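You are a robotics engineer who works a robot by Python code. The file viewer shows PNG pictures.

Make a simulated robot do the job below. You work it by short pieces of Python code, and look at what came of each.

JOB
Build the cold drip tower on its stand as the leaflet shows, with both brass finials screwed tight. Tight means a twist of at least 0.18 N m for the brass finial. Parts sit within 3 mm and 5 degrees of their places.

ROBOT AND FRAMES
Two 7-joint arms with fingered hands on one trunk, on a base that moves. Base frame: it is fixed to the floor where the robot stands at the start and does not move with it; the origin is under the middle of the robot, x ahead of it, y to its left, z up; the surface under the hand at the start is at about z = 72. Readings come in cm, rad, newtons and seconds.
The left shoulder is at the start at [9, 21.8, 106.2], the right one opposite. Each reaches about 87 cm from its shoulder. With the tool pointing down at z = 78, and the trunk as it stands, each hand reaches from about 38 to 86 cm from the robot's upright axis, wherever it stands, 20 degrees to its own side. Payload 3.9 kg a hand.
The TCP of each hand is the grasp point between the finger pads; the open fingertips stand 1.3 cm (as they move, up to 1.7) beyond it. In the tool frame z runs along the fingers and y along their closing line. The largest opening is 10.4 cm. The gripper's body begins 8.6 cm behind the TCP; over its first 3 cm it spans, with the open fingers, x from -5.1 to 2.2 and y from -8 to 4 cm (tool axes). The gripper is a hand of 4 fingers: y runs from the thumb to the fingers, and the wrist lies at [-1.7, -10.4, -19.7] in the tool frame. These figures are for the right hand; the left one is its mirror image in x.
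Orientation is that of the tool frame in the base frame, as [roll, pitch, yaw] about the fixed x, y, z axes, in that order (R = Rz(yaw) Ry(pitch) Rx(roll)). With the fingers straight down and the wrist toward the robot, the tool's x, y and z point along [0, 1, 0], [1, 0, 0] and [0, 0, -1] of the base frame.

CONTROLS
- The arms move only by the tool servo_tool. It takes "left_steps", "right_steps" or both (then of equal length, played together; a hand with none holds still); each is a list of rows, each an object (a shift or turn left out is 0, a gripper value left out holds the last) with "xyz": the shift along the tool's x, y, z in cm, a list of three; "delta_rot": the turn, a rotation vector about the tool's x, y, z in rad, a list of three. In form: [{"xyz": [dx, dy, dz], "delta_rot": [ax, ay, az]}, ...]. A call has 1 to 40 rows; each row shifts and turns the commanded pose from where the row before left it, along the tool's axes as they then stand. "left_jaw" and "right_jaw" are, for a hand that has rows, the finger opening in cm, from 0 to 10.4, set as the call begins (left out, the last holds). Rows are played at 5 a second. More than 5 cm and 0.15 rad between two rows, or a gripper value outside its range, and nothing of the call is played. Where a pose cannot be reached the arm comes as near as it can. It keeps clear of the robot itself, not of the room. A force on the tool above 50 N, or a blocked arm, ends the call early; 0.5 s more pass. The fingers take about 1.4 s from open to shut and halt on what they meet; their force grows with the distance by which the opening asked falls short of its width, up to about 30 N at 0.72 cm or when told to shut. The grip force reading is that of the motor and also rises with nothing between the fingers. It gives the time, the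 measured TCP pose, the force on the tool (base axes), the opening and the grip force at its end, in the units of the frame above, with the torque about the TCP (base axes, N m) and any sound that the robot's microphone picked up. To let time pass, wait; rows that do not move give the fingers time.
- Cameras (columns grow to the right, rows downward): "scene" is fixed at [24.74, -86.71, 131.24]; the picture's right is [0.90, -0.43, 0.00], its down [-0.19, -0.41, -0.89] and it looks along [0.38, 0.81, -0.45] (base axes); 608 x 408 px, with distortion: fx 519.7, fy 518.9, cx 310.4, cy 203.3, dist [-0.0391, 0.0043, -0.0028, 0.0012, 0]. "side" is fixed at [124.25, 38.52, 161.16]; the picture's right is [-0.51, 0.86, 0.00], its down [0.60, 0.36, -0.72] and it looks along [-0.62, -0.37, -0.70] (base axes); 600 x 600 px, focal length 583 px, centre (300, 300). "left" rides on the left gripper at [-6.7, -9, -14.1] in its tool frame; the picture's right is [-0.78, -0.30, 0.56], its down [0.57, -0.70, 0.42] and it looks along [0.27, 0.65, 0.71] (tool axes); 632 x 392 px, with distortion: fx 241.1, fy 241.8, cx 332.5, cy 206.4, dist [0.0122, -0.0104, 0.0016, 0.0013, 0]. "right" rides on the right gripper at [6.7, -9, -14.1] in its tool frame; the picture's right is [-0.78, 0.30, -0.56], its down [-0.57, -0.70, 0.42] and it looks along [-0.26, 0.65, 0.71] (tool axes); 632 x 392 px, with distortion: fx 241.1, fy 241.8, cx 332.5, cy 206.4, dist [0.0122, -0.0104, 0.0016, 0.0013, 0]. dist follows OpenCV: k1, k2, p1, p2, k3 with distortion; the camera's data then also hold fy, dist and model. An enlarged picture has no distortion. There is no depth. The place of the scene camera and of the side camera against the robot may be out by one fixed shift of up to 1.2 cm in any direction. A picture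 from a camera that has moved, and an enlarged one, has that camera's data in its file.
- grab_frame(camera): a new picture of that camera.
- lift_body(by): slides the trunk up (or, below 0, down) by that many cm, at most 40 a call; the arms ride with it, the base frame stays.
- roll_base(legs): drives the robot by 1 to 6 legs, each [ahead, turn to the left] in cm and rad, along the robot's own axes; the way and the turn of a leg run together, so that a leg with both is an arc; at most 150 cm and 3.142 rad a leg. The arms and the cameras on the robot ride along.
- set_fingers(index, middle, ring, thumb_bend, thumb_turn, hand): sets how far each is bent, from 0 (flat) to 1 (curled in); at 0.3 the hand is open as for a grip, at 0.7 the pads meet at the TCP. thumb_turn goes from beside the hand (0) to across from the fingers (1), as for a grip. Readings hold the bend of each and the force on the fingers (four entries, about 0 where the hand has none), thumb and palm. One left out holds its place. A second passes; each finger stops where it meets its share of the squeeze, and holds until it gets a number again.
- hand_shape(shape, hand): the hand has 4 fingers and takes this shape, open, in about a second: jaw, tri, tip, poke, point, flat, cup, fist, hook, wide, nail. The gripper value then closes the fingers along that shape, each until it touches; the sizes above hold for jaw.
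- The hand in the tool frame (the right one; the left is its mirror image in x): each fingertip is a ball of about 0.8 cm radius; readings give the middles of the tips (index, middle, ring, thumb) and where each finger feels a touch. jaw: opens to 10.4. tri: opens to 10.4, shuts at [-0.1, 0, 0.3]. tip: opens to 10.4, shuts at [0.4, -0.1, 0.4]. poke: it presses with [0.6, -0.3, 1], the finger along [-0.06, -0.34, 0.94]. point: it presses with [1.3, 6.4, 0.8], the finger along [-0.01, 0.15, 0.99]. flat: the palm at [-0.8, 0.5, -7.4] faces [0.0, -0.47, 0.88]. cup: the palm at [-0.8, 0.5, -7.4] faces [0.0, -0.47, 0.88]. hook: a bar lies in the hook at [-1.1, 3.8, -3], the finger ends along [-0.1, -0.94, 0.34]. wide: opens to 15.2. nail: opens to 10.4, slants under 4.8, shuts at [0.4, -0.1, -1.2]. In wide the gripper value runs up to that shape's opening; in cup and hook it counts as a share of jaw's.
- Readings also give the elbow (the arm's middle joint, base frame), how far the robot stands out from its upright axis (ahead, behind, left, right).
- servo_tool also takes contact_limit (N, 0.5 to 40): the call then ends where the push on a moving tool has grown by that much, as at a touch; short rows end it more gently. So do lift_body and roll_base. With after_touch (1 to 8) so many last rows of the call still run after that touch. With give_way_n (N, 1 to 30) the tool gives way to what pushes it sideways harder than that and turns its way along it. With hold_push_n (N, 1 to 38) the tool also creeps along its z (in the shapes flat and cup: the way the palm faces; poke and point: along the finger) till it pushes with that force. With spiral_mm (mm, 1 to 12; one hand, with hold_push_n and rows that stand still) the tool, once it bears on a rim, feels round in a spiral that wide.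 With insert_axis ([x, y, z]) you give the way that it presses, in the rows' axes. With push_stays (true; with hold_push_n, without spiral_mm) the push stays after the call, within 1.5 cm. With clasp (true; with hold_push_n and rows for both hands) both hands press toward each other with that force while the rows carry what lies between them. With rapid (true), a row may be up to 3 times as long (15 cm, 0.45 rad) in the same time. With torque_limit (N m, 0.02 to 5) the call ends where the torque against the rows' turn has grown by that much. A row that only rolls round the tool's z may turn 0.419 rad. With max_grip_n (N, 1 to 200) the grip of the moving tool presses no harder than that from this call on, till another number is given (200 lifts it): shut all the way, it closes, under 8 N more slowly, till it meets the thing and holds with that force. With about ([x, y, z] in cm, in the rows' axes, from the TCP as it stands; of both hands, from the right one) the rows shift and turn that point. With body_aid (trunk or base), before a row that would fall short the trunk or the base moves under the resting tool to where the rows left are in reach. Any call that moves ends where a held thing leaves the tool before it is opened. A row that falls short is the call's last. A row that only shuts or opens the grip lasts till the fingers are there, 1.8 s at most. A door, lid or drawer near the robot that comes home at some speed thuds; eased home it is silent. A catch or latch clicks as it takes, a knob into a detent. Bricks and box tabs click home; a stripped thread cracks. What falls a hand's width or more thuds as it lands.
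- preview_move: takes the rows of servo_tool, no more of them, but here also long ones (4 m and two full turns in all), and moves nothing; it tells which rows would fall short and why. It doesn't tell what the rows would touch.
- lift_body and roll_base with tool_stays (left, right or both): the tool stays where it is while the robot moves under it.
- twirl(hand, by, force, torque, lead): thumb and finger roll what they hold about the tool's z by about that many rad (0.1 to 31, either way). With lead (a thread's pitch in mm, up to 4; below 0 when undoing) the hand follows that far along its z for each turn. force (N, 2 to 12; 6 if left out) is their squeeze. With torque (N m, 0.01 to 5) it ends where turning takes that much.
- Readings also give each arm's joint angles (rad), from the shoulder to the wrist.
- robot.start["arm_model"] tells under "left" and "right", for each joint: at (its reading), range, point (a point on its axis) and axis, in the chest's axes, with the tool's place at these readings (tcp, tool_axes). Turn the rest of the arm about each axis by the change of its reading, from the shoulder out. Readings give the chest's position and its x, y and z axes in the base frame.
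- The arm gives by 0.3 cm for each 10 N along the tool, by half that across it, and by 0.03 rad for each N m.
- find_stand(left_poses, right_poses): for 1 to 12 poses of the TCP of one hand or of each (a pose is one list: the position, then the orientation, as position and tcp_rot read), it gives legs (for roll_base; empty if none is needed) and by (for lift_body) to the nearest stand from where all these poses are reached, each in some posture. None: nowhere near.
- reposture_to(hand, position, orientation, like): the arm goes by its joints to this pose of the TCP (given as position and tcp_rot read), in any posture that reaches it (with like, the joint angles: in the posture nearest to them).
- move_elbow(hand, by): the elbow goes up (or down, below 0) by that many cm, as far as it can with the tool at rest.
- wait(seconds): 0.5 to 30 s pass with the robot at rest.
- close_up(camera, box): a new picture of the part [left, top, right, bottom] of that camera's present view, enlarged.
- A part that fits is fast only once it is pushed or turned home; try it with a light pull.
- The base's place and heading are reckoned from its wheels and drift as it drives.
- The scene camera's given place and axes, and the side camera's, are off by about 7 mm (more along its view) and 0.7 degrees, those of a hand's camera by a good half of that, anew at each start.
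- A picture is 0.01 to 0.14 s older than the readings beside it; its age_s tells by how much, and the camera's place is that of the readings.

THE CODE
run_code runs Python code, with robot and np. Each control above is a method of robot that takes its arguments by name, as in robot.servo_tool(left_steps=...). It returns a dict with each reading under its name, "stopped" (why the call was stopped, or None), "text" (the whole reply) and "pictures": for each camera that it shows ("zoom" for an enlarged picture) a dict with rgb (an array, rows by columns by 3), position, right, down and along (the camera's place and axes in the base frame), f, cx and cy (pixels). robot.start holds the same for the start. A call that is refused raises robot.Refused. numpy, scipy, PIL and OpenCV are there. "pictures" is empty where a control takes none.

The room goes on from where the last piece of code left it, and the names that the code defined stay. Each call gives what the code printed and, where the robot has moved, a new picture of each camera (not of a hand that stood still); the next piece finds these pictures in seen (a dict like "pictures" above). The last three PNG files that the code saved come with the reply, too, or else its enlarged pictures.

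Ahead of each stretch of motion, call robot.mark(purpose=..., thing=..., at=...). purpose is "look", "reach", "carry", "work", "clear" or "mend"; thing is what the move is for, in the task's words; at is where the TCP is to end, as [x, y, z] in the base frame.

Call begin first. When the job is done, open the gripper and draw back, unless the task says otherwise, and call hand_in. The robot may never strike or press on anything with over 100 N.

Request:
begin()

```text
The code runs in /workdir/runs/start0.
time_s: 0.0
left_position: [54.64, 13.1, 113.04]
left_tcp_rot: [3.141, 0.0, 1.569]
left_ft_force: [0.3, 0.0, -0.2]
left_torque: [0.0, -0.01, 0.0]
left_opening: 10.36
left_grasp_force: 0.0
left_shape: jaw
left_bend: [0.3, 0.3, 0.3, 0.3, 0.98]
left_finger forces: [0.0, 0.0, 0.0, 0.0, 0.0, 0.0]
left_fingertips: [[-1.15, 5.92, 0.2], [1.11, 6.03, 0.33], [3.48, 6.01, 0.02], [-0.01, -6.02, 0.1]]
left_joint angles: [1.339, 0.908, -0.471, 1.976, 1.171, -2.011, 1.045]
left_elbow: [33.86, 37.45, 107.62]
right_position: [54.46, -26.6, 114.43]
right_tcp_rot: [3.14, 0.001, 1.571]
right_ft_force: [-0.7, 0.4, -0.2]
right_torque: [-0.02, 0.02, 0.01]
right_opening: 10.39
right_grasp_force: 0.0
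right_shape: jaw
right_bend: [0.3, 0.3, 0.3, 0.3, 0.98]
right_finger forces: [0.0, 0.1, 0.0, 0.0, 0.0, 0.0]
right_fingertips: [[1.21, 5.9, 0.29], [-1.12, 6.0, 0.38], [-3.56, 5.95, -0.02], [-0.02, -5.91, 0.21]]
right_joint angles: [1.356, 1.412, -0.536, 1.573, -1.693, 1.705, -2.684]
right_elbow: [23.44, -46.36, 113.31]
trunk travel left (down, up): [-50.0, 44.0]
robot x, y, heading: [-0.14, -0.33, -0.001]
stands out: [62.3, 23.5, 45.1, 53.2]
chest position: [0.01, -0.14, 104.68]
chest axes: [[1.0, 0.0, -0.0002], [0.0, 1.0, 0.0001], [0.0002, -0.0001, 1.0]]
at 0 s; pictures: scene, right, left, side
```

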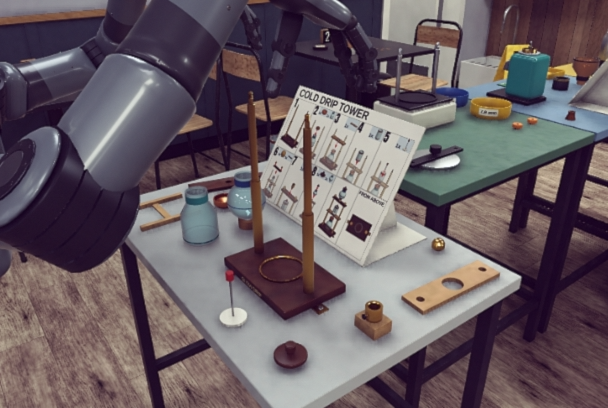

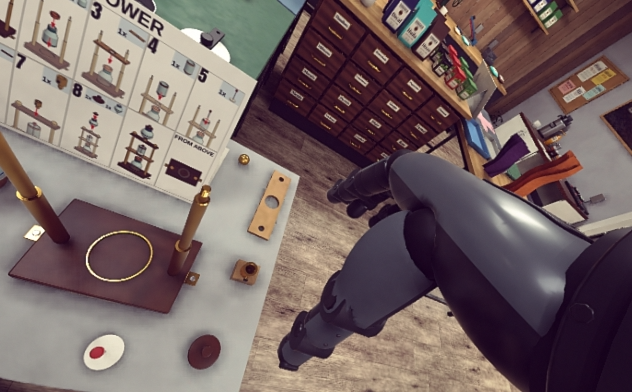

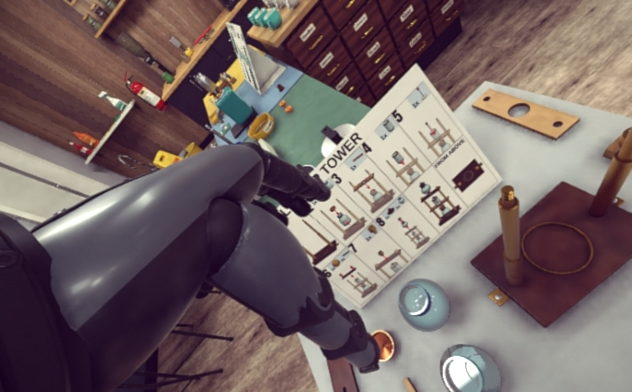

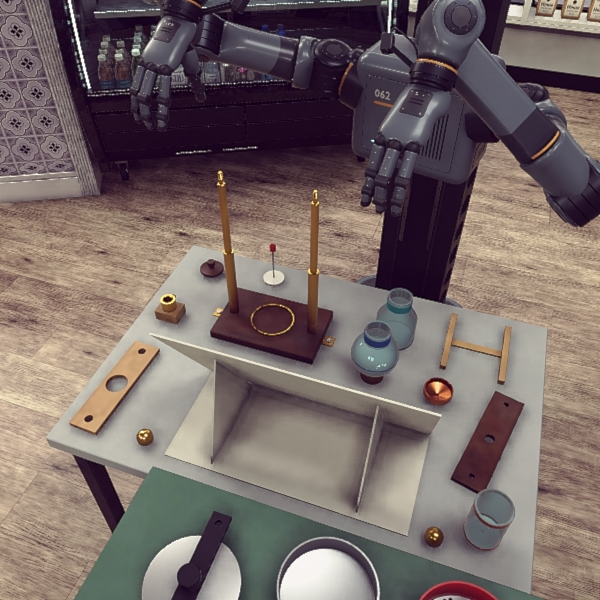

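```python
from PIL import Image
print(robot.start.keys())
for k,v in robot.start['pictures'].items():
    print(k,{a:b for a,b in v.items() if a!='rgb'})
r=robot.close_up(camera='scene',box=[255,75,435,270])
print(r['text'])
r=robot.close_up(camera='right',box=[0,0,260,210])
r=robot.close_up(camera='left',box=[290,60,510,310])
```

```text
dict_keys(['stopped', 'text', 'time_s', 'left_position', 'left_tcp_rot', 'left_ft_force', 'left_torque', 'left_opening', 'left_grasp_force', 'left_shape', 'left_bend', 'left_finger forces', 'left_fingertips', 'left_joint angles', 'left_elbow', 'right_position', 'right_tcp_rot', 'right_ft_force', 'right_torque', 'right_opening', 'right_grasp_force', 'right_shape', 'right_bend', 'right_finger forces', 'right_fingertips', 'right_joint angles', 'right_elbow', 'trunk travel left (down, up)', 'robot x, y, heading', 'stands out', 'chest position', 'chest axes', 'pictures', 'arm_model'])
scene {'position': array([ 24.74, -86.71, 131.24]), 'right': array([ 0.904 , -0.4275,  0.    ]), 'down': array([-0.1918, -0.4056, -0.8937]), 'along': array([ 0.3821,  0.8079, -0.4487]), 'f': 519.7, 'cx': 310.4, 'cy': 203.3, 'fy': 518.9, 'dist': array([-0.0391,  0.0043, -0.0028,  0.0012,  0.    ]), 'model': 'radial', 'age_s': 0.07}
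right {'position': array([ 45.32, -19.98, 128.41]), 'right': array([ 0.2979, -0.7749,  0.5576]), 'down': array([-0.7003, -0.5743, -0.4241]), 'along': array([ 0.6488, -0.2641, -0.7137]), 'f': 241.1, 'cx': 332.5, 'cy': 206.4, 'fy': 241.8, 'dist': array([ 0.0122, -0.0104,  0.0016,  0.0013,  0.    ]), 'model': 'radial', 'age_s': 0.021}
left {'position': array([ 45.7 ,   6.5 , 127.18]), 'right': array([-0.2985, -0.7753, -0.5565]), 'down': array([-0.7012,  0.5737, -0.4233]), 'along': array([ 0.6475,  0.2639, -0.715 ]), 'f': 241.1, 'cx': 332.5, 'cy': 206.4, 'fy': 241.8, 'dist': array([ 0.0122, -0.0104,  0.0016,  0.0013,  0.    ]), 'model': 'radial', 'age_s': 0.045}
side {'position': array([124.25,  38.52, 161.16]), 'right': array([-0.5116,  0.8592,  0.    ]), 'down': array([ 0.5992,  0.3568, -0.7167]), 'along': array([-0.6158, -0.3667, -0.6974]), 'f': 583.1, 'cx': 300.0, 'cy': 300.0, 'age_s': 0.094}
2.09 times; it has an f, cx and cy of its own
at 0 s; pictures: 002_zoom.png, 003_zoom.png, 004_zoom.png
```

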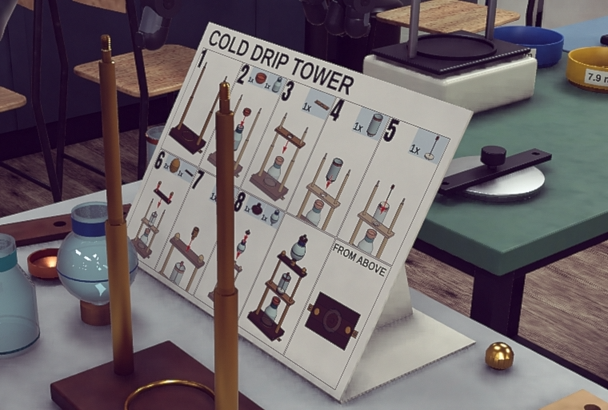

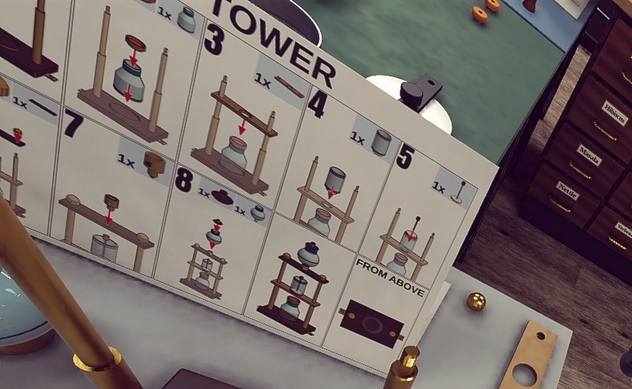

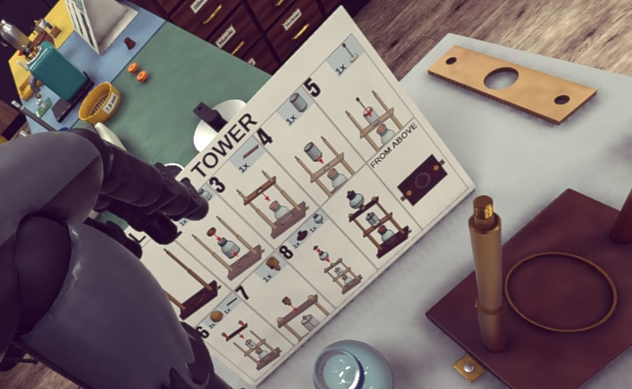

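```python
import cv2
def zoom(cam,box,name=None):
    r=robot.close_up(camera=cam,box=box)
    p=r['pictures']['zoom']
    if name: Image.fromarray(p['rgb']).save(name)
    return p
def grid(ims,name,cols=2):
    h=max(i.shape[0] for i in ims); w=max(i.shape[1] for i in ims)
    rows=(len(ims)+cols-1)//cols
    G=np.zeros((rows*h,cols*w,3),np.uint8)
    for k,i in enumerate(ims):
        G[(k//cols)*h:(k//cols)*h+i.shape[0],(k%cols)*w:(k%cols)*w+i.shape[1]]=i
    Image.fromarray(G).save(name)
ims=[zoom('right',b)['rgb'] for b in [[0,0,105,65],[60,5,165,95],[130,30,230,125],[0,50,100,135]]]
grid(ims,'a.png')
ims=[zoom('right',b)['rgb'] for b in [[50,70,150,160],[110,100,220,190]]]+[zoom('scene',b)['rgb'] for b in [[270,90,370,160],[260,145,360,225]]]
grid(ims,'b.png')
```

```text
at 0 s; pictures: a.png, b.png
```

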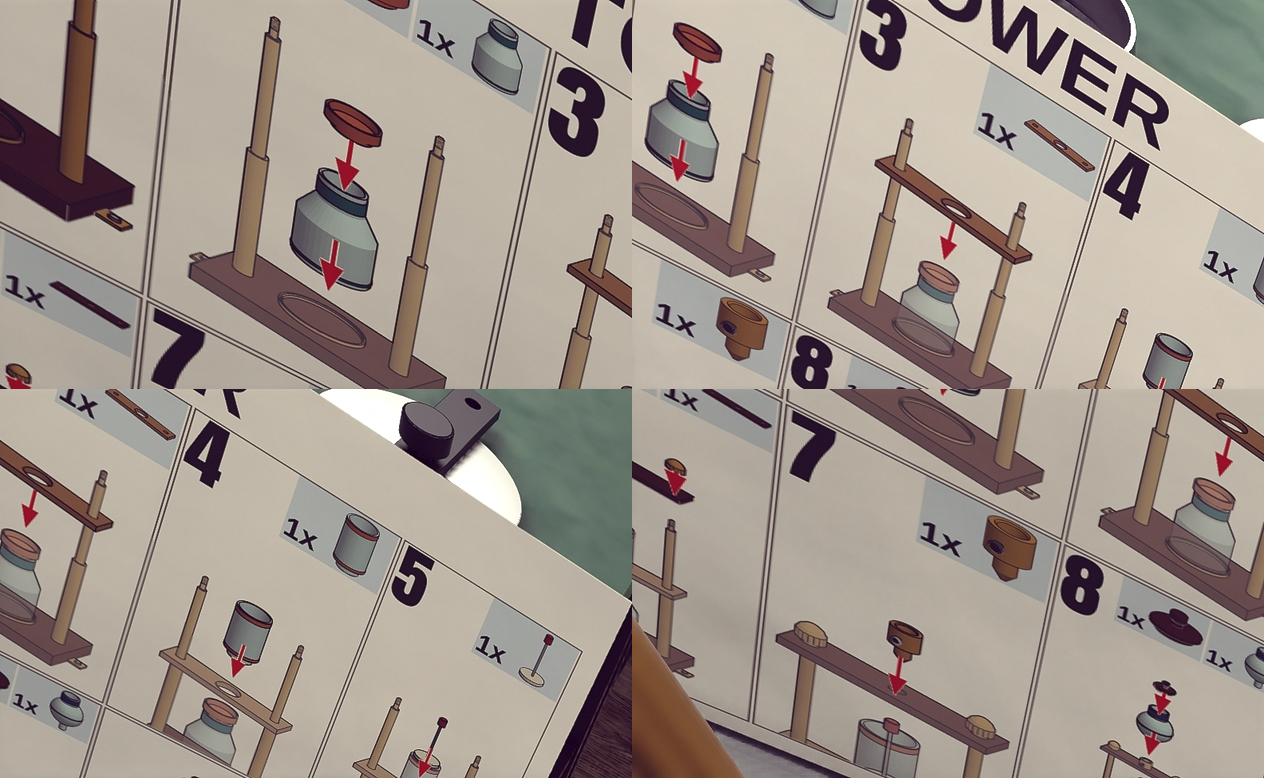

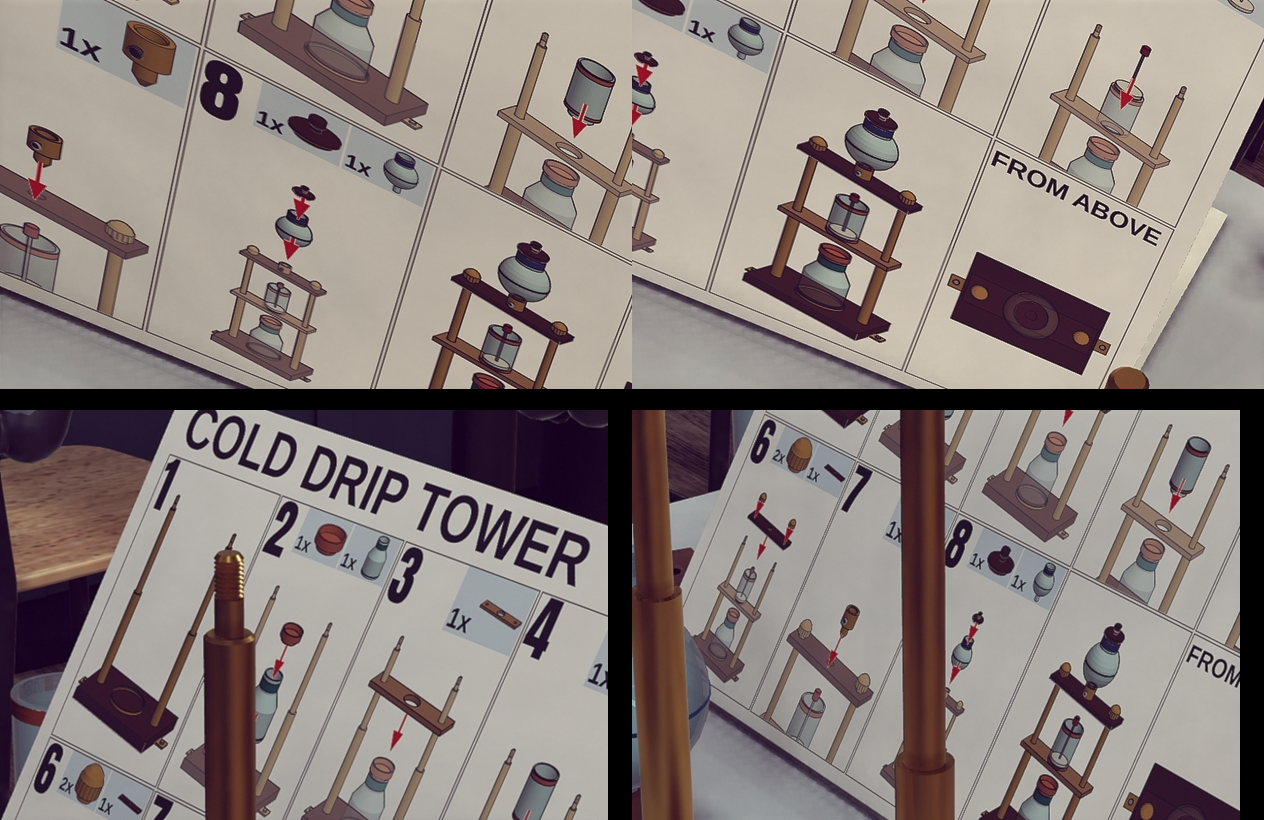

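```python
ims=[zoom('side',b)['rgb'] for b in [[330,280,450,400],[410,300,530,420],[420,460,530,570],[430,385,545,500]]]
grid(ims,'a.png')
ims=[zoom('side',b)['rgb'] for b in [[140,230,240,330],[60,335,180,455],[200,260,345,380],[200,160,340,300]]]
grid(ims,'b.png')
ims=[zoom('scene',b)['rgb'] for b in [[130,160,280,260],[200,255,330,375],[335,270,435,345],[395,230,510,320]]]
grid(ims,'c.png')
```

```text
at 0 s; pictures: a.png, b.png, c.png
```

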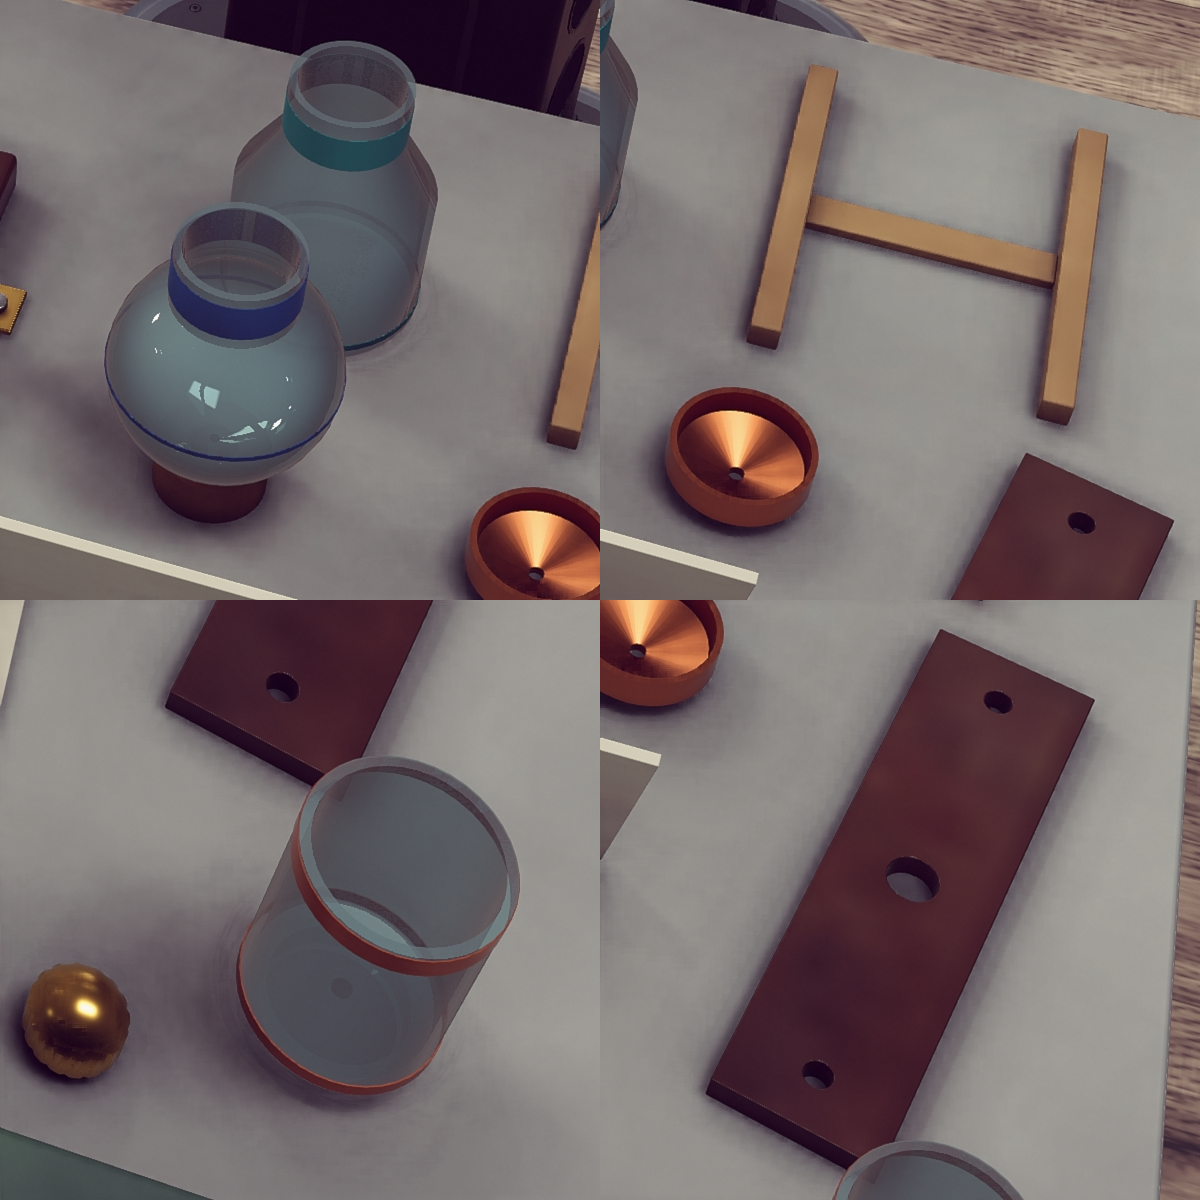

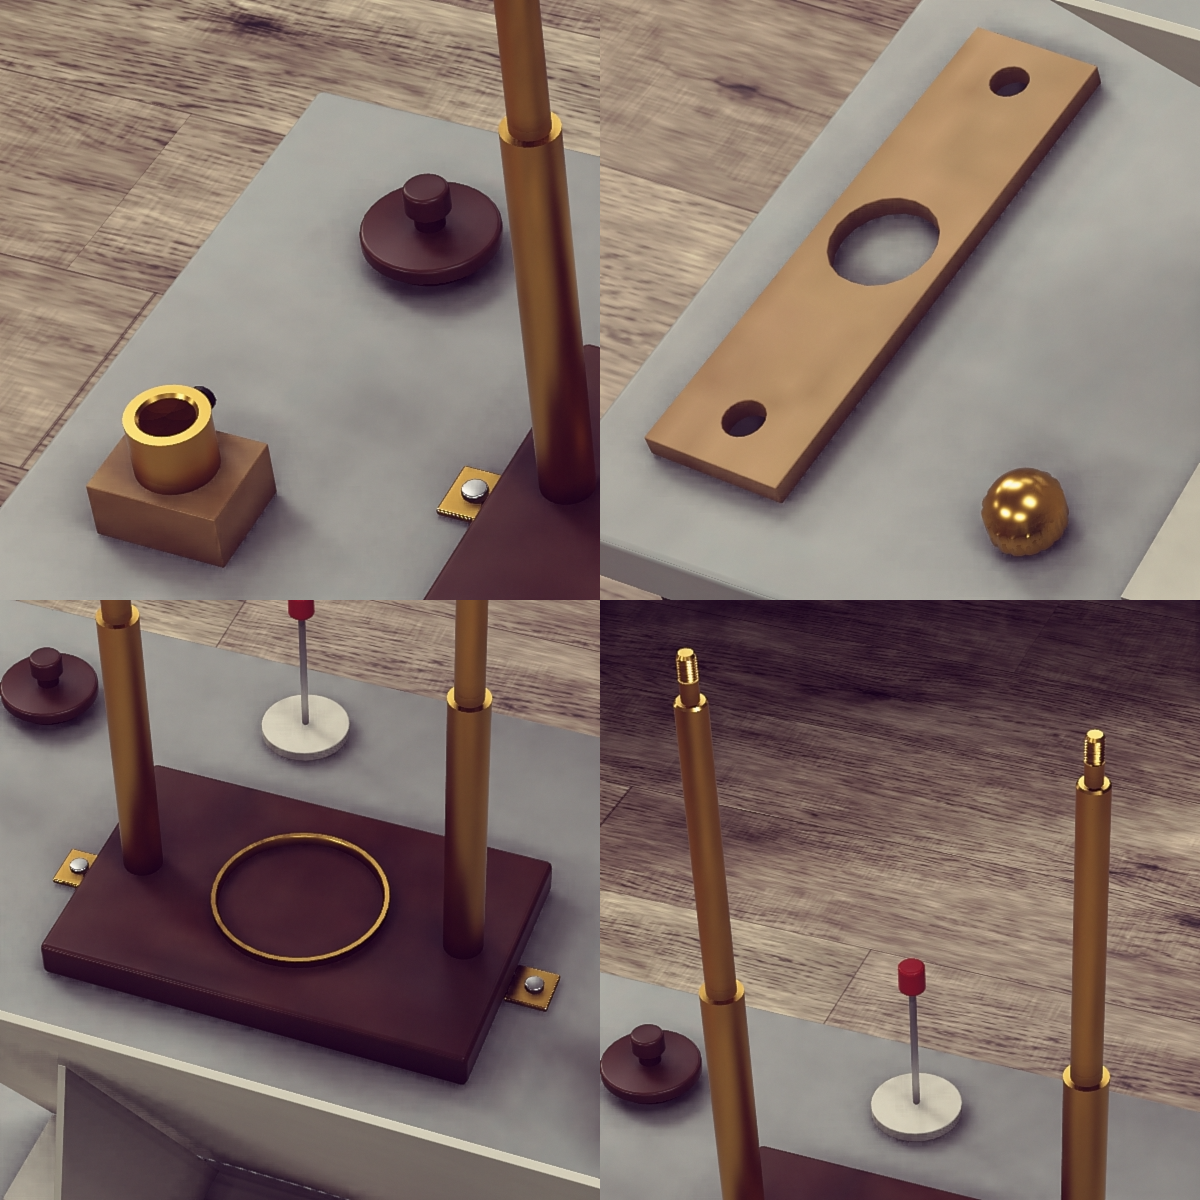

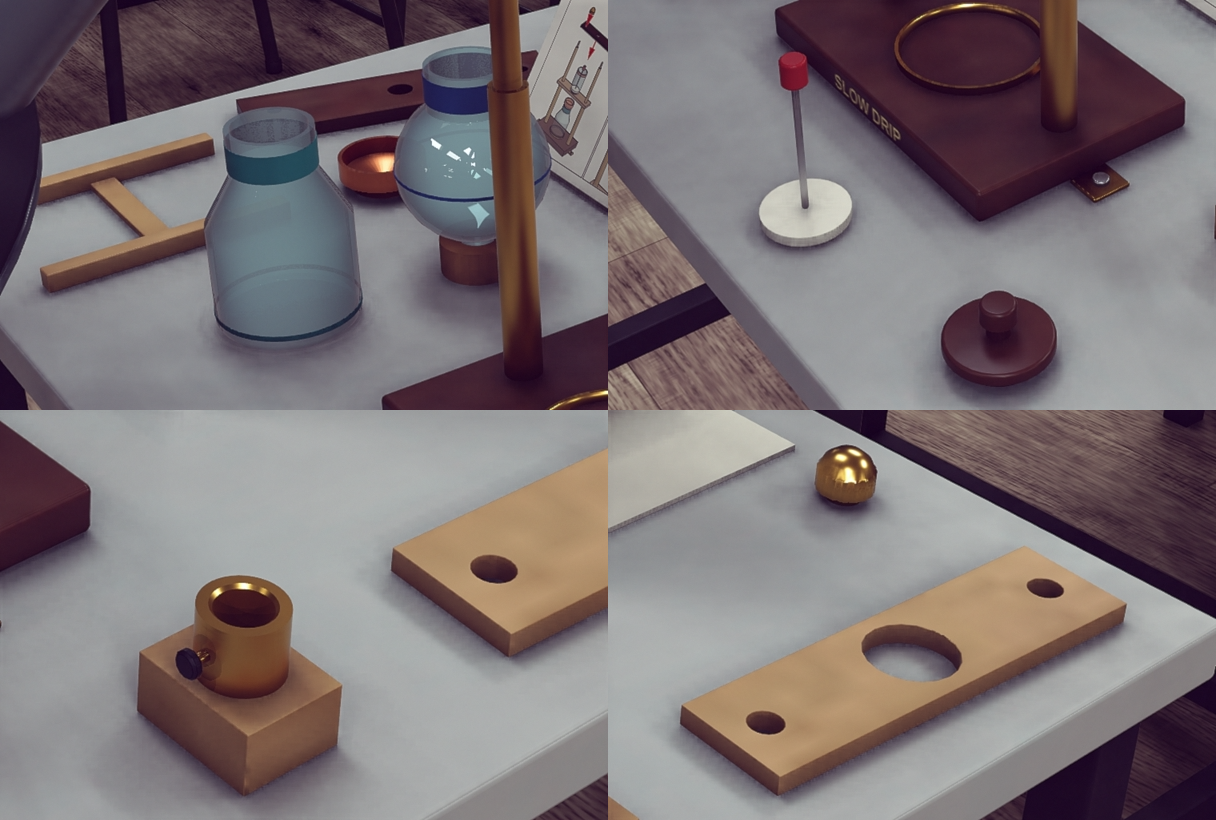

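```python
Z={}
def zz(key,cam,box):
    p=zoom(cam,box); p['cam']=cam; Z[key]=p; return p['rgb']
for k,b in enumerate([[330,280,450,400],[410,300,530,420],[420,460,530,570],[430,385,545,500]]): zz('sa%d'%k,'side',b)
for k,b in enumerate([[140,230,240,330],[60,335,180,455],[200,260,345,380],[200,160,340,300]]): zz('sb%d'%k,'side',b)
for k,b in enumerate([[130,160,280,260],[200,255,330,375],[335,270,435,345],[395,230,510,320]]): zz('cc%d'%k,'scene',b)
for k in ['sa0','cc0','cc1']: print({a:b for a,b in Z[k].items() if a!='rgb'},Z[k]['rgb'].shape)
ims=[zz('r%d'%k,'right',b) for k,b in enumerate([[0,180,130,300],[120,175,270,320],[70,320,230,385],[210,140,310,245]])]
grid(ims,'a.png')
ims=[zz('l%d'%k,'left',b) for k,b in enumerate([[460,175,632,335],[460,75,600,150],[350,270,510,392],[540,110,632,230]])]
grid(ims,'b.png')
ims=[zz('c%d'%k,'scene',b) for k,b in enumerate([[225,80,335,150],[215,230,355,325],[225,160,335,230],[125,165,235,240]])]
grid(ims,'c.png')
for k in ['r0','l0','c0']: print(Z[k]['rgb'].shape)
```

```text
{'position': array([124.25,  38.52, 161.16]), 'right': array([-0.5116,  0.8592,  0.    ]), 'down': array([ 0.5992,  0.3568, -0.7167]), 'along': array([-0.6158, -0.3667, -0.6974]), 'f': 2915.5, 'cx': -150.0, 'cy': 100.0, 'age_s': 0.094, 'cam': 'side'} (600, 600, 3)
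{'position': array([ 24.74, -86.71, 131.24]), 'right': array([ 0.904 , -0.4275,  0.    ]), 'down': array([-0.1918, -0.4056, -0.8937]), 'along': array([ 0.3821,  0.8079, -0.4487]), 'f': 2088.9, 'cx': 730.1, 'cy': 176.6, 'age_s': 0.07, 'cam': 'scene'} (410, 608, 3)
{'position': array([ 24.74, -86.71, 131.24]), 'right': array([ 0.904 , -0.4275,  0.    ]), 'down': array([-0.1918, -0.4056, -0.8937]), 'along': array([ 0.3821,  0.8079, -0.4487]), 'f': 1747.9, 'cx': 458.3, 'cy': -174.6, 'age_s': 0.07, 'cam': 'scene'} (410, 608, 3)
(389, 632, 3)
(389, 632, 3)
(410, 608, 3)
at 0 s; pictures: a.png, b.png, c.png
```

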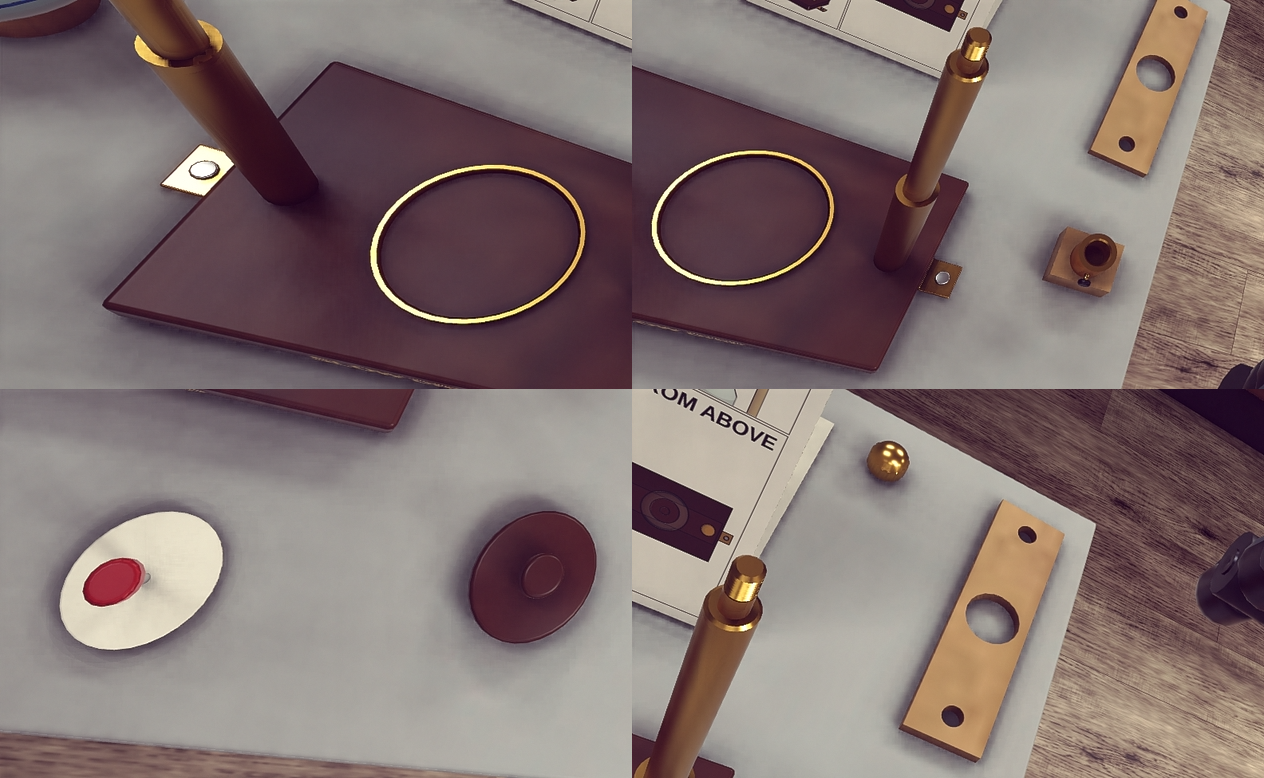

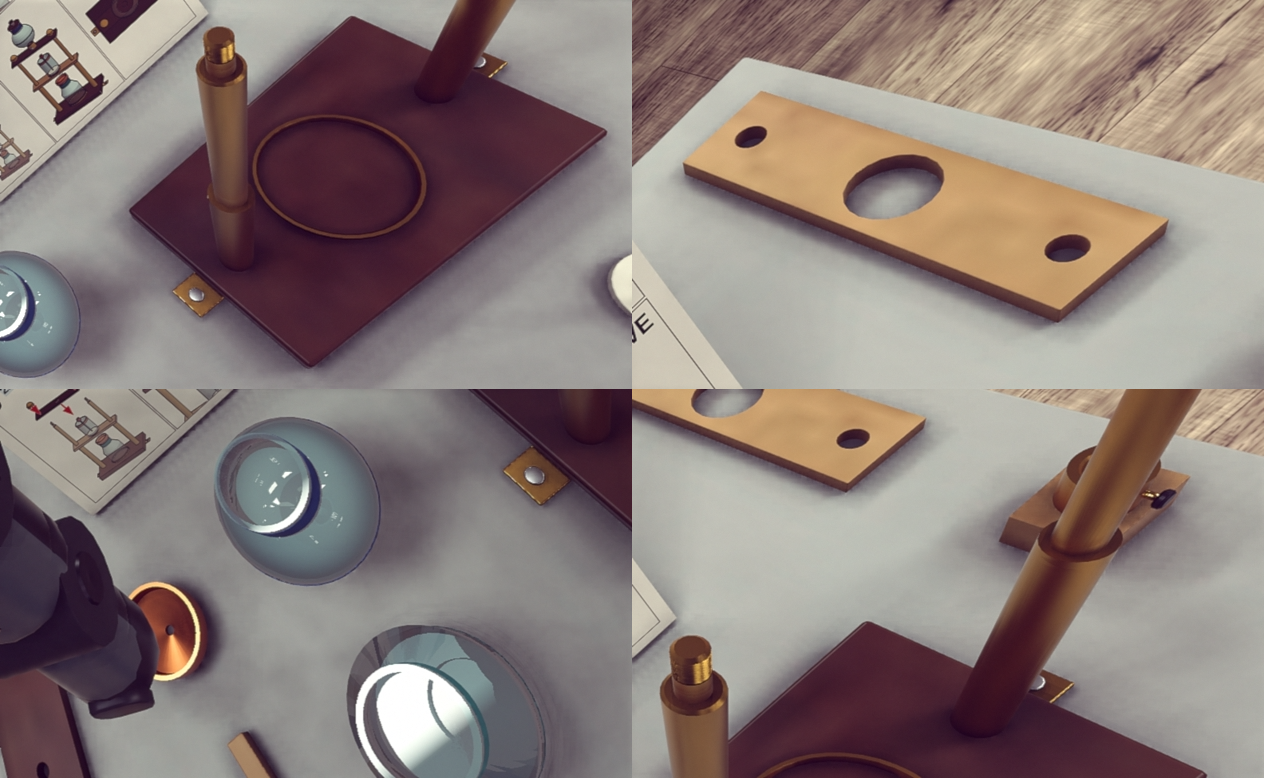

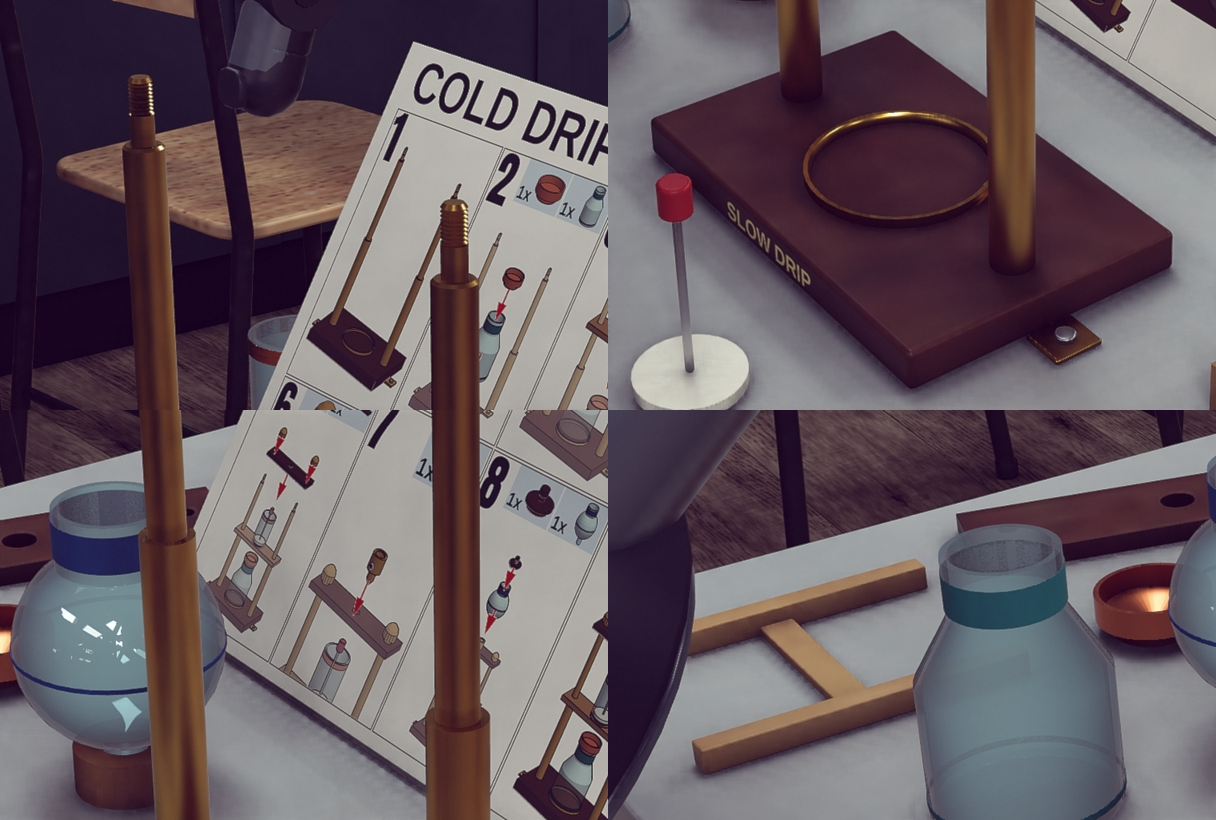

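```python
from scipy.optimize import least_squares
from scipy.spatial.transform import Rotation as Rot
np.set_printoptions(precision=3,suppress=True,linewidth=150)
OBS=[]
def ob(key,off,d,w=1.0):
    for n,(u,v) in d.items(): OBS.append((key,n,u-off[0],v-off[1],w))
ob('sb3',(600,600),dict(PR=(686,652),PL=(1095,734),fk=(911,965),lk=(647,1031)))
ob('sb2',(0,600),dict(SR=(78,865),SL=(534,984)))
ob('sb2',(0,600),dict(Bnr=(158,766),Bnl=(551,862),Bfl=(467,1058),Bfr=(42,945)),0.4)
ob('sb1',(600,0),dict(H1=(1009,81),H2=(744,418),HC=(883,242),Snr=(979,29),Snl=(1099,66),Sfl=(781,488),Sfr=(645,439)))
ob('sb1',(600,0),dict(FR=(1025,510)),0.4)
ob('sb0',(0,0),dict(lk=(426,188),vt=(167,414)))
ob('sa0',(0,0),dict(ct=(351,84),gt=(240,251)),0.6)
ob('sa1',(600,0),dict(fh=(736,474)),0.6)
ob('sa3',(600,600),dict(DC=(912,879)))
ob('c0',(0,0),dict(PL=(141,78),PR=(454,203)))
ob('c1',(608,0),dict(SR=(1065,333),fk=(674,182)))
ob('c1',(608,0),dict(Bnl=(652,121),Bfl=(893,31),Bfr=(1171,232),Bnr=(909,356)),0.4)
ob('cc1',(608,0),dict(lk=(998,302)))
ob('cc2',(0,410),dict(vt=(244,601)))
ob('cc3',(608,410),dict(H1=(765,722),H2=(1045,588),HC=(912,652),Snl=(681,706),Snr=(779,777),Sfr=(1126,604),Sfl=(1025,547)))
ob('cc3',(608,410),dict(FR=(846,474)),0.4)
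ob('c3',(608,410),dict(ct=(1001,548),DC=(1177,499)),0.6)
ob('c2',(0,410),dict(gt=(101,503)),0.4)
ob('r0',(0,0),dict(SL=(203,169)))
ob('r0',(0,0),dict(Bfl=(334,63),Bnl=(104,304)),0.4)
ob('r1',(632,0),dict(PR=(978,37),SR=(942,278),vt=(1100,251)))
ob('r1',(632,0),dict(Bnr=(877,369),Bfr=(968,182)),0.4)
ob('r2',(0,389),dict(fk=(112,582),lk=(543,576)))
ob('r3',(632,389),dict(PR=(749,569),H2=(1027,534),HC=(992,618),H1=(952,716),Sfl=(1004,500),Sfr=(1063,533),Snl=(901,725),Snr=(979,756)))
ob('r3',(632,389),dict(FR=(888,460)),0.4)
ob('l0',(0,0),dict(PL=(218,37),SL=(196,294)))
ob('l0',(0,0),dict(Bfl=(131,211),Bnl=(310,364),Bnr=(606,130),Bfr=(352,17)),0.4)
ob('l1',(632,0),dict(H2=(751,136),HC=(893,186),H1=(1067,248),Sfr=(762,92),Sfl=(684,163),Snl=(1059,309),Snr=(1168,220)))
ob('l2',(0,389),dict(SL=(534,475)))
ob('l2',(0,389),dict(gt=(263,485),fh=(170,630)),0.5)
ob('l3',(632,389),dict(PL=(690,650),H1=(853,438)))
CAMS=['scene','side','left','right']
CAL={c:np.zeros(6) for c in CAMS}
def campose(p,cal=None):
    c=(cal or CAL)[p['cam']]
    R=np.array([p['right'],p['down'],p['along']]).T
    U,_,Vt=np.linalg.svd(R); R=U@Vt
    return np.array(p['position'])+R@c[:3], R@Rot.from_rotvec(c[3:]).as_matrix()
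def proj(p,X,cal=None):
    o,R=campose(p,cal); q=(np.atleast_2d(X)-o)@R
    x=q[:,0]/q[:,2]; y=q[:,1]/q[:,2]
    if 'dist' in p and p.get('dist') is not None:
        k1,k2,p1,p2,k3=p['dist']; r2=x*x+y*y; s=1+k1*r2+k2*r2**2
        x,y=x*s+2*p1*x*y+p2*(r2+2*x*x), y*s+p1*(r2+2*y*y)+2*p2*x*y
    return np.c_[p['f']*x+p['cx'],p.get('fy',p['f'])*y+p['cy']]
def ray(p,u,v,cal=None):
    o,R=campose(p,cal)
    if p.get('dist') is not None:
        K=np.array([[p['f'],0,p['cx']],[0,p['fy'],p['cy']],[0,0,1]])
        x,y=cv2.undistortPoints(np.array([[[u,v]]],float),K,np.array(p['dist']))[0,0]
    else: x,y=(u-p['cx'])/p['f'],(v-p['cy'])/p['f']
    d=R@np.array([x,y,1]); return o,d/np.linalg.norm(d)
def onz(p,u,v,z):
    o,d=ray(p,u,v); return o+d*(z-o[2])/d[2]
def tri(rs):
    A=sum(np.eye(3)-np.outer(d,d) for o,d in rs); b=sum((np.eye(3)-np.outer(d,d))@o for o,d in rs)
    return np.linalg.solve(A,b)
PT={}
def bundle(extra=None,show=False):
    global CAL,PT
    names=sorted({o[1] for o in OBS})
    X0=np.array([PT[n] if n in PT else tri([ray(Z[o[0]],o[2],o[3]) for o in OBS if o[1]==n]) for n in names])
    def un(x):
        return {c:x[6*i:6*i+6] for i,c in enumerate(CAMS)},{n:x[24+3*i:27+3*i] for i,n in enumerate(names)}
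    def res(x):
        cal,P=un(x); r=[]
        for k,n,u,v,w in OBS: r+=list((proj(Z[k],P[n],cal)[0]-[u+.5,v+.5])*w/1.2)
        for c in CAMS:
            s=(0.8,0.009) if c in('scene','side') else (0.25,0.005)
            r+=list(cal[c][:3]/s[0])+list(cal[c][3:]/s[1])
        r+=list((P['PL'][2:]-P['PR'][2:])/0.02)+list((P['SL'][2:]-P['SR'][2:])/0.02)+list((P['H1'][2:]-P['H2'][2:])/0.02)
        r+=list(((P['PL']+P['PR'])[:2]-(P['SL']+P['SR'])[:2])/0.05)
        if extra: r+=list(extra(P,cal))
        return np.array(r)
    s=least_squares(res,np.r_[np.concatenate([CAL[c] for c in CAMS]),X0.ravel()],loss='soft_l1',x_scale='jac')
    CAL,PT=un(s.x)
    cov=np.linalg.inv(s.jac.T@s.jac); sd=np.sqrt(np.diag(cov))
    print('cost',s.cost,len(s.fun))
    for c in CAMS: print(c,CAL[c][:3],np.degrees(CAL[c][3:]))
    for i,n in enumerate(names): print(n,PT[n],sd[24+3*i:27+3*i])
    for k,n,u,v,w in OBS:
        e=proj(Z[k],PT[n])[0]-[u+.5,v+.5]
        if np.linalg.norm(e)*w>2.5: print('  big',k,n,e)
bundle()
print(np.linalg.norm(PT['PL']-PT['PR']),np.linalg.norm(PT['H1']-PT['H2']))
```

```text
cost 23.598316376920028 193
scene [ 0.307 -0.045  0.29 ] [-0.152 -0.294  0.071]
side [0.626 0.612 0.059] [ 0.058  0.044 -0.27 ]
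left [0.308 0.26  0.029] [0.001 0.219 0.076]
right [ 0.334 -0.262 -0.094] [-0.705  0.311 -0.014]
Bfl [60.151  4.025 73.925] [0.279 0.33  0.479]
Bfr [ 64.601 -17.233  73.976] [0.283 0.321 0.473]
Bnl [46.794  1.277 73.916] [0.269 0.318 0.486]
Bnr [ 51.144 -20.007  73.867] [0.268 0.317 0.472]
DC [59.216 39.119 73.023] [0.33  0.444 0.499]
FR [ 89.938 -12.159  73.256] [0.366 0.345 0.479]
H1 [ 75.307 -26.048  73.041] [0.302 0.331 0.463]
H2 [ 92.137 -23.405  73.04 ] [0.37  0.348 0.463]
HC [ 83.75  -24.737  73.018] [0.334 0.338 0.464]
PL [ 54.01    0.353 107.327] [0.254 0.301 0.291]
PR [ 57.38  -16.327 107.33 ] [0.254 0.298 0.291]
SL [53.249  4.017 72.579] [0.256 0.311 0.468]
SR [ 58.152 -19.971  72.579] [0.259 0.303 0.467]
Sfl [ 93.599 -20.349  72.943] [0.378 0.348 0.466]
Sfr [ 94.538 -25.81   72.942] [0.383 0.357 0.465]
Snl [ 72.883 -23.596  72.991] [0.295 0.325 0.465]
Snr [ 73.792 -29.064  72.963] [0.3   0.337 0.463]
ct [45.36  14.677 83.606] [0.287 0.344 0.417]
fh [54.634 27.777 72.409] [0.305 0.395 0.495]
fk [ 43.21  -15.784  81.997] [0.261 0.298 0.415]
gt [56.413 15.209 84.778] [0.283 0.351 0.416]
lk [ 48.327 -29.214  75.36 ] [0.265 0.323 0.453]
vt [ 63.999 -28.206  76.985] [0.274 0.326 0.44 ]
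  big sb1 Sfl [-3.596 -0.115]
  big c2 gt [5.003 3.804]
17.016740637411605 17.036491184415112
at 0 s; pictures: none, as the robot has not moved
```

```python
def rz(key,off,pts,c,label=''):
    out=[]
    for u,v in pts:
        o,d=ray(Z[key],u-off[0]+.5,v-off[1]+.5)
        t=np.dot(np.array(c[:2])-o[:2],d[:2])/np.dot(d[:2],d[:2]); X=o+t*d
        s=np.sign(d[0]*(X[1]-c[1])-d[1]*(X[0]-c[0]))
        out.append((round(s*np.linalg.norm(X[:2]-c[:2]),2),round(X[2],2)))
    print(label,[(float(a),float(b)) for a,b in out])
rz('c3',(608,410),[(939,550),(1063,546),(944,612),(1067,603),(915,688),(1114,668),(928,808),(1126,788)],PT['ct'],'carafe')
rz('sa0',(0,0),[(287,80),(416,90),(300,82),(404,88),(232,180),(437,195),(420,290)],PT['ct'],'carafe side')
rz('sa0',(0,0),[(171,248),(309,254),(183,249),(297,253),(105,360),(346,376),(153,478),(267,484)],PT['gt'],'globe side')
rz('cc0',(0,0),[(423,66),(425,100),(395,175),(551,168),(441,270),(440,245)],PT['gt'],'globe scene')
rz('c0',(0,0),[(130,90),(153,90),(131,130),(155,130),(123,150),(166,147),(131,400),(180,400)],PT['PL'],'postL')
rz('c0',(0,0),[(440,215),(468,215),(441,260),(467,260),(431,283),(478,283)],PT['PR'],'postR')
rz('c2',(0,410),[(435,700),(481,700),(427,722),(490,720),(139,541),(196,538)],PT['PR'],'postR')
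rz('c2',(0,410),[(139,541),(196,538)],PT['PL'],'postL')
rz('cc1',(608,0),[(779,60),(807,58),(780,83),(808,81),(759,211),(852,206),(760,220),(795,150),(803,150)],PT['fk'],'filter')
rz('cc1',(608,0),[(980,303),(1016,302),(980,320),(985,333),(1009,333),(941,334),(1056,335),(942,345)],PT['lk'],'lid')
rz('cc2',(0,410),[(195,602),(292,601),(209,604),(279,603),(195,670),(289,668)],PT['vt'],'valve')
rz('cc3',(608,410),[(815,478),(877,478),(816,490)],PT['FR'],'finial')
C=(PT['PL']+PT['PR'])/2
rz('sb2',(0,600),[(210,893),(390,900)],C,'ring')
for n,(k,off,pts) in dict(H1=('sb1',(600,0),[(990,84),(1029,78)]),H2=('sb1',(600,0),[(721,421),(767,414)]),HC=('sb1',(600,0),[(827,250),(940,234)])).items(): rz(k,off,pts,PT[n],n)
for nm,uv in dict(D1=(997,701),DC=(912,879),D2=(818,1074),c1=(941,629),c2=(1094,701),c3=(707,1081)).items():
    print(nm,onz(Z['sa3'],uv[0]-599.5,uv[1]-599.5,73.0))
print('finL',onz(Z['sa2'],77,418,73.26))
ims=[zz('s%d'%k,'side',b) for k,b in enumerate([[400,355,475,430],[450,480,530,560],[410,510,460,560],[120,410,170,460]])]
grid(ims,'a.png')
ims=[zz('cb%d'%k,'scene',b) for k,b in enumerate([[195,175,255,215],[410,225,470,265],[345,290,405,340],[260,330,320,375]])]
grid(ims,'b.png')
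```

```text
carafe [(2.38, 83.83), (-2.38, 83.45), (2.49, 81.13), (-2.31, 80.93), (3.97, 77.95), (-3.91, 77.84), (4.09, 72.41), (-3.93, 72.2)]
carafe side [(2.42, 83.31), (-2.43, 83.9), (1.92, 83.3), (-1.97, 83.88), (3.98, 77.55), (-3.99, 78.67), (-4.09, 73.18)]
globe side [(2.5, 84.42), (-2.33, 85.14), (2.08, 84.43), (-1.91, 85.08), (4.44, 78.08), (-4.38, 79.23), (2.15, 71.39), (-2.2, 72.12)]
globe scene [(2.2, 84.86), (2.23, 82.81), (4.21, 78.37), (-4.54, 78.18), (2.06, 72.01), (2.01, 73.64)]
postL [(0.37, 106.92), (-0.37, 106.9), (0.41, 105.61), (-0.36, 105.58), (0.7, 104.96), (-0.69, 105.01), (0.94, 96.34), (-0.71, 96.26)]
postR [(0.39, 107.0), (-0.39, 106.99), (0.37, 105.69), (-0.36, 105.69), (0.66, 105.02), (-0.67, 105.01)]
postR [(0.67, 90.72), (-0.73, 90.71), (0.92, 89.97), (-1.0, 90.02), (9.3, 96.59), (7.64, 96.51)]
postL [(1.01, 89.9), (-0.97, 89.9)]
filter [(0.67, 82.0), (-0.7, 81.94), (0.73, 80.64), (-0.65, 80.57), (2.39, 72.94), (-2.36, 72.53), (2.39, 72.35), (0.29, 76.46), (-0.11, 76.4)]
lid [(0.82, 75.36), (-0.84, 75.33), (0.84, 74.34), (0.63, 73.54), (-0.48, 73.47), (2.66, 73.69), (-2.66, 73.34), (2.64, 73.01)]
valve [(1.51, 76.8), (-1.44, 77.17), (1.08, 76.76), (-1.05, 77.04), (1.4, 74.16), (-1.5, 74.59)]
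finial [(1.4, 72.83), (-1.44, 73.3), (1.28, 72.17)]
ring [(4.42, 75.21), (-4.47, 74.17)]
H1 [(0.74, 73.22), (-0.74, 72.93)]
H2 [(0.73, 73.43), (-0.75, 72.72)]
HC [(1.96, 73.72), (-2.02, 72.39)]
D1 [50.633 39.418 73.   ]
DC [59.198 39.119 73.   ]
D2 [67.688 38.799 73.   ]
c1 [48.585 36.779 73.   ]
c2 [48.878 42.33  73.   ]
c3 [69.73  35.876 73.   ]
finL [80.582 37.234 73.26 ]
at 0 s; pictures: a.png, b.png
```

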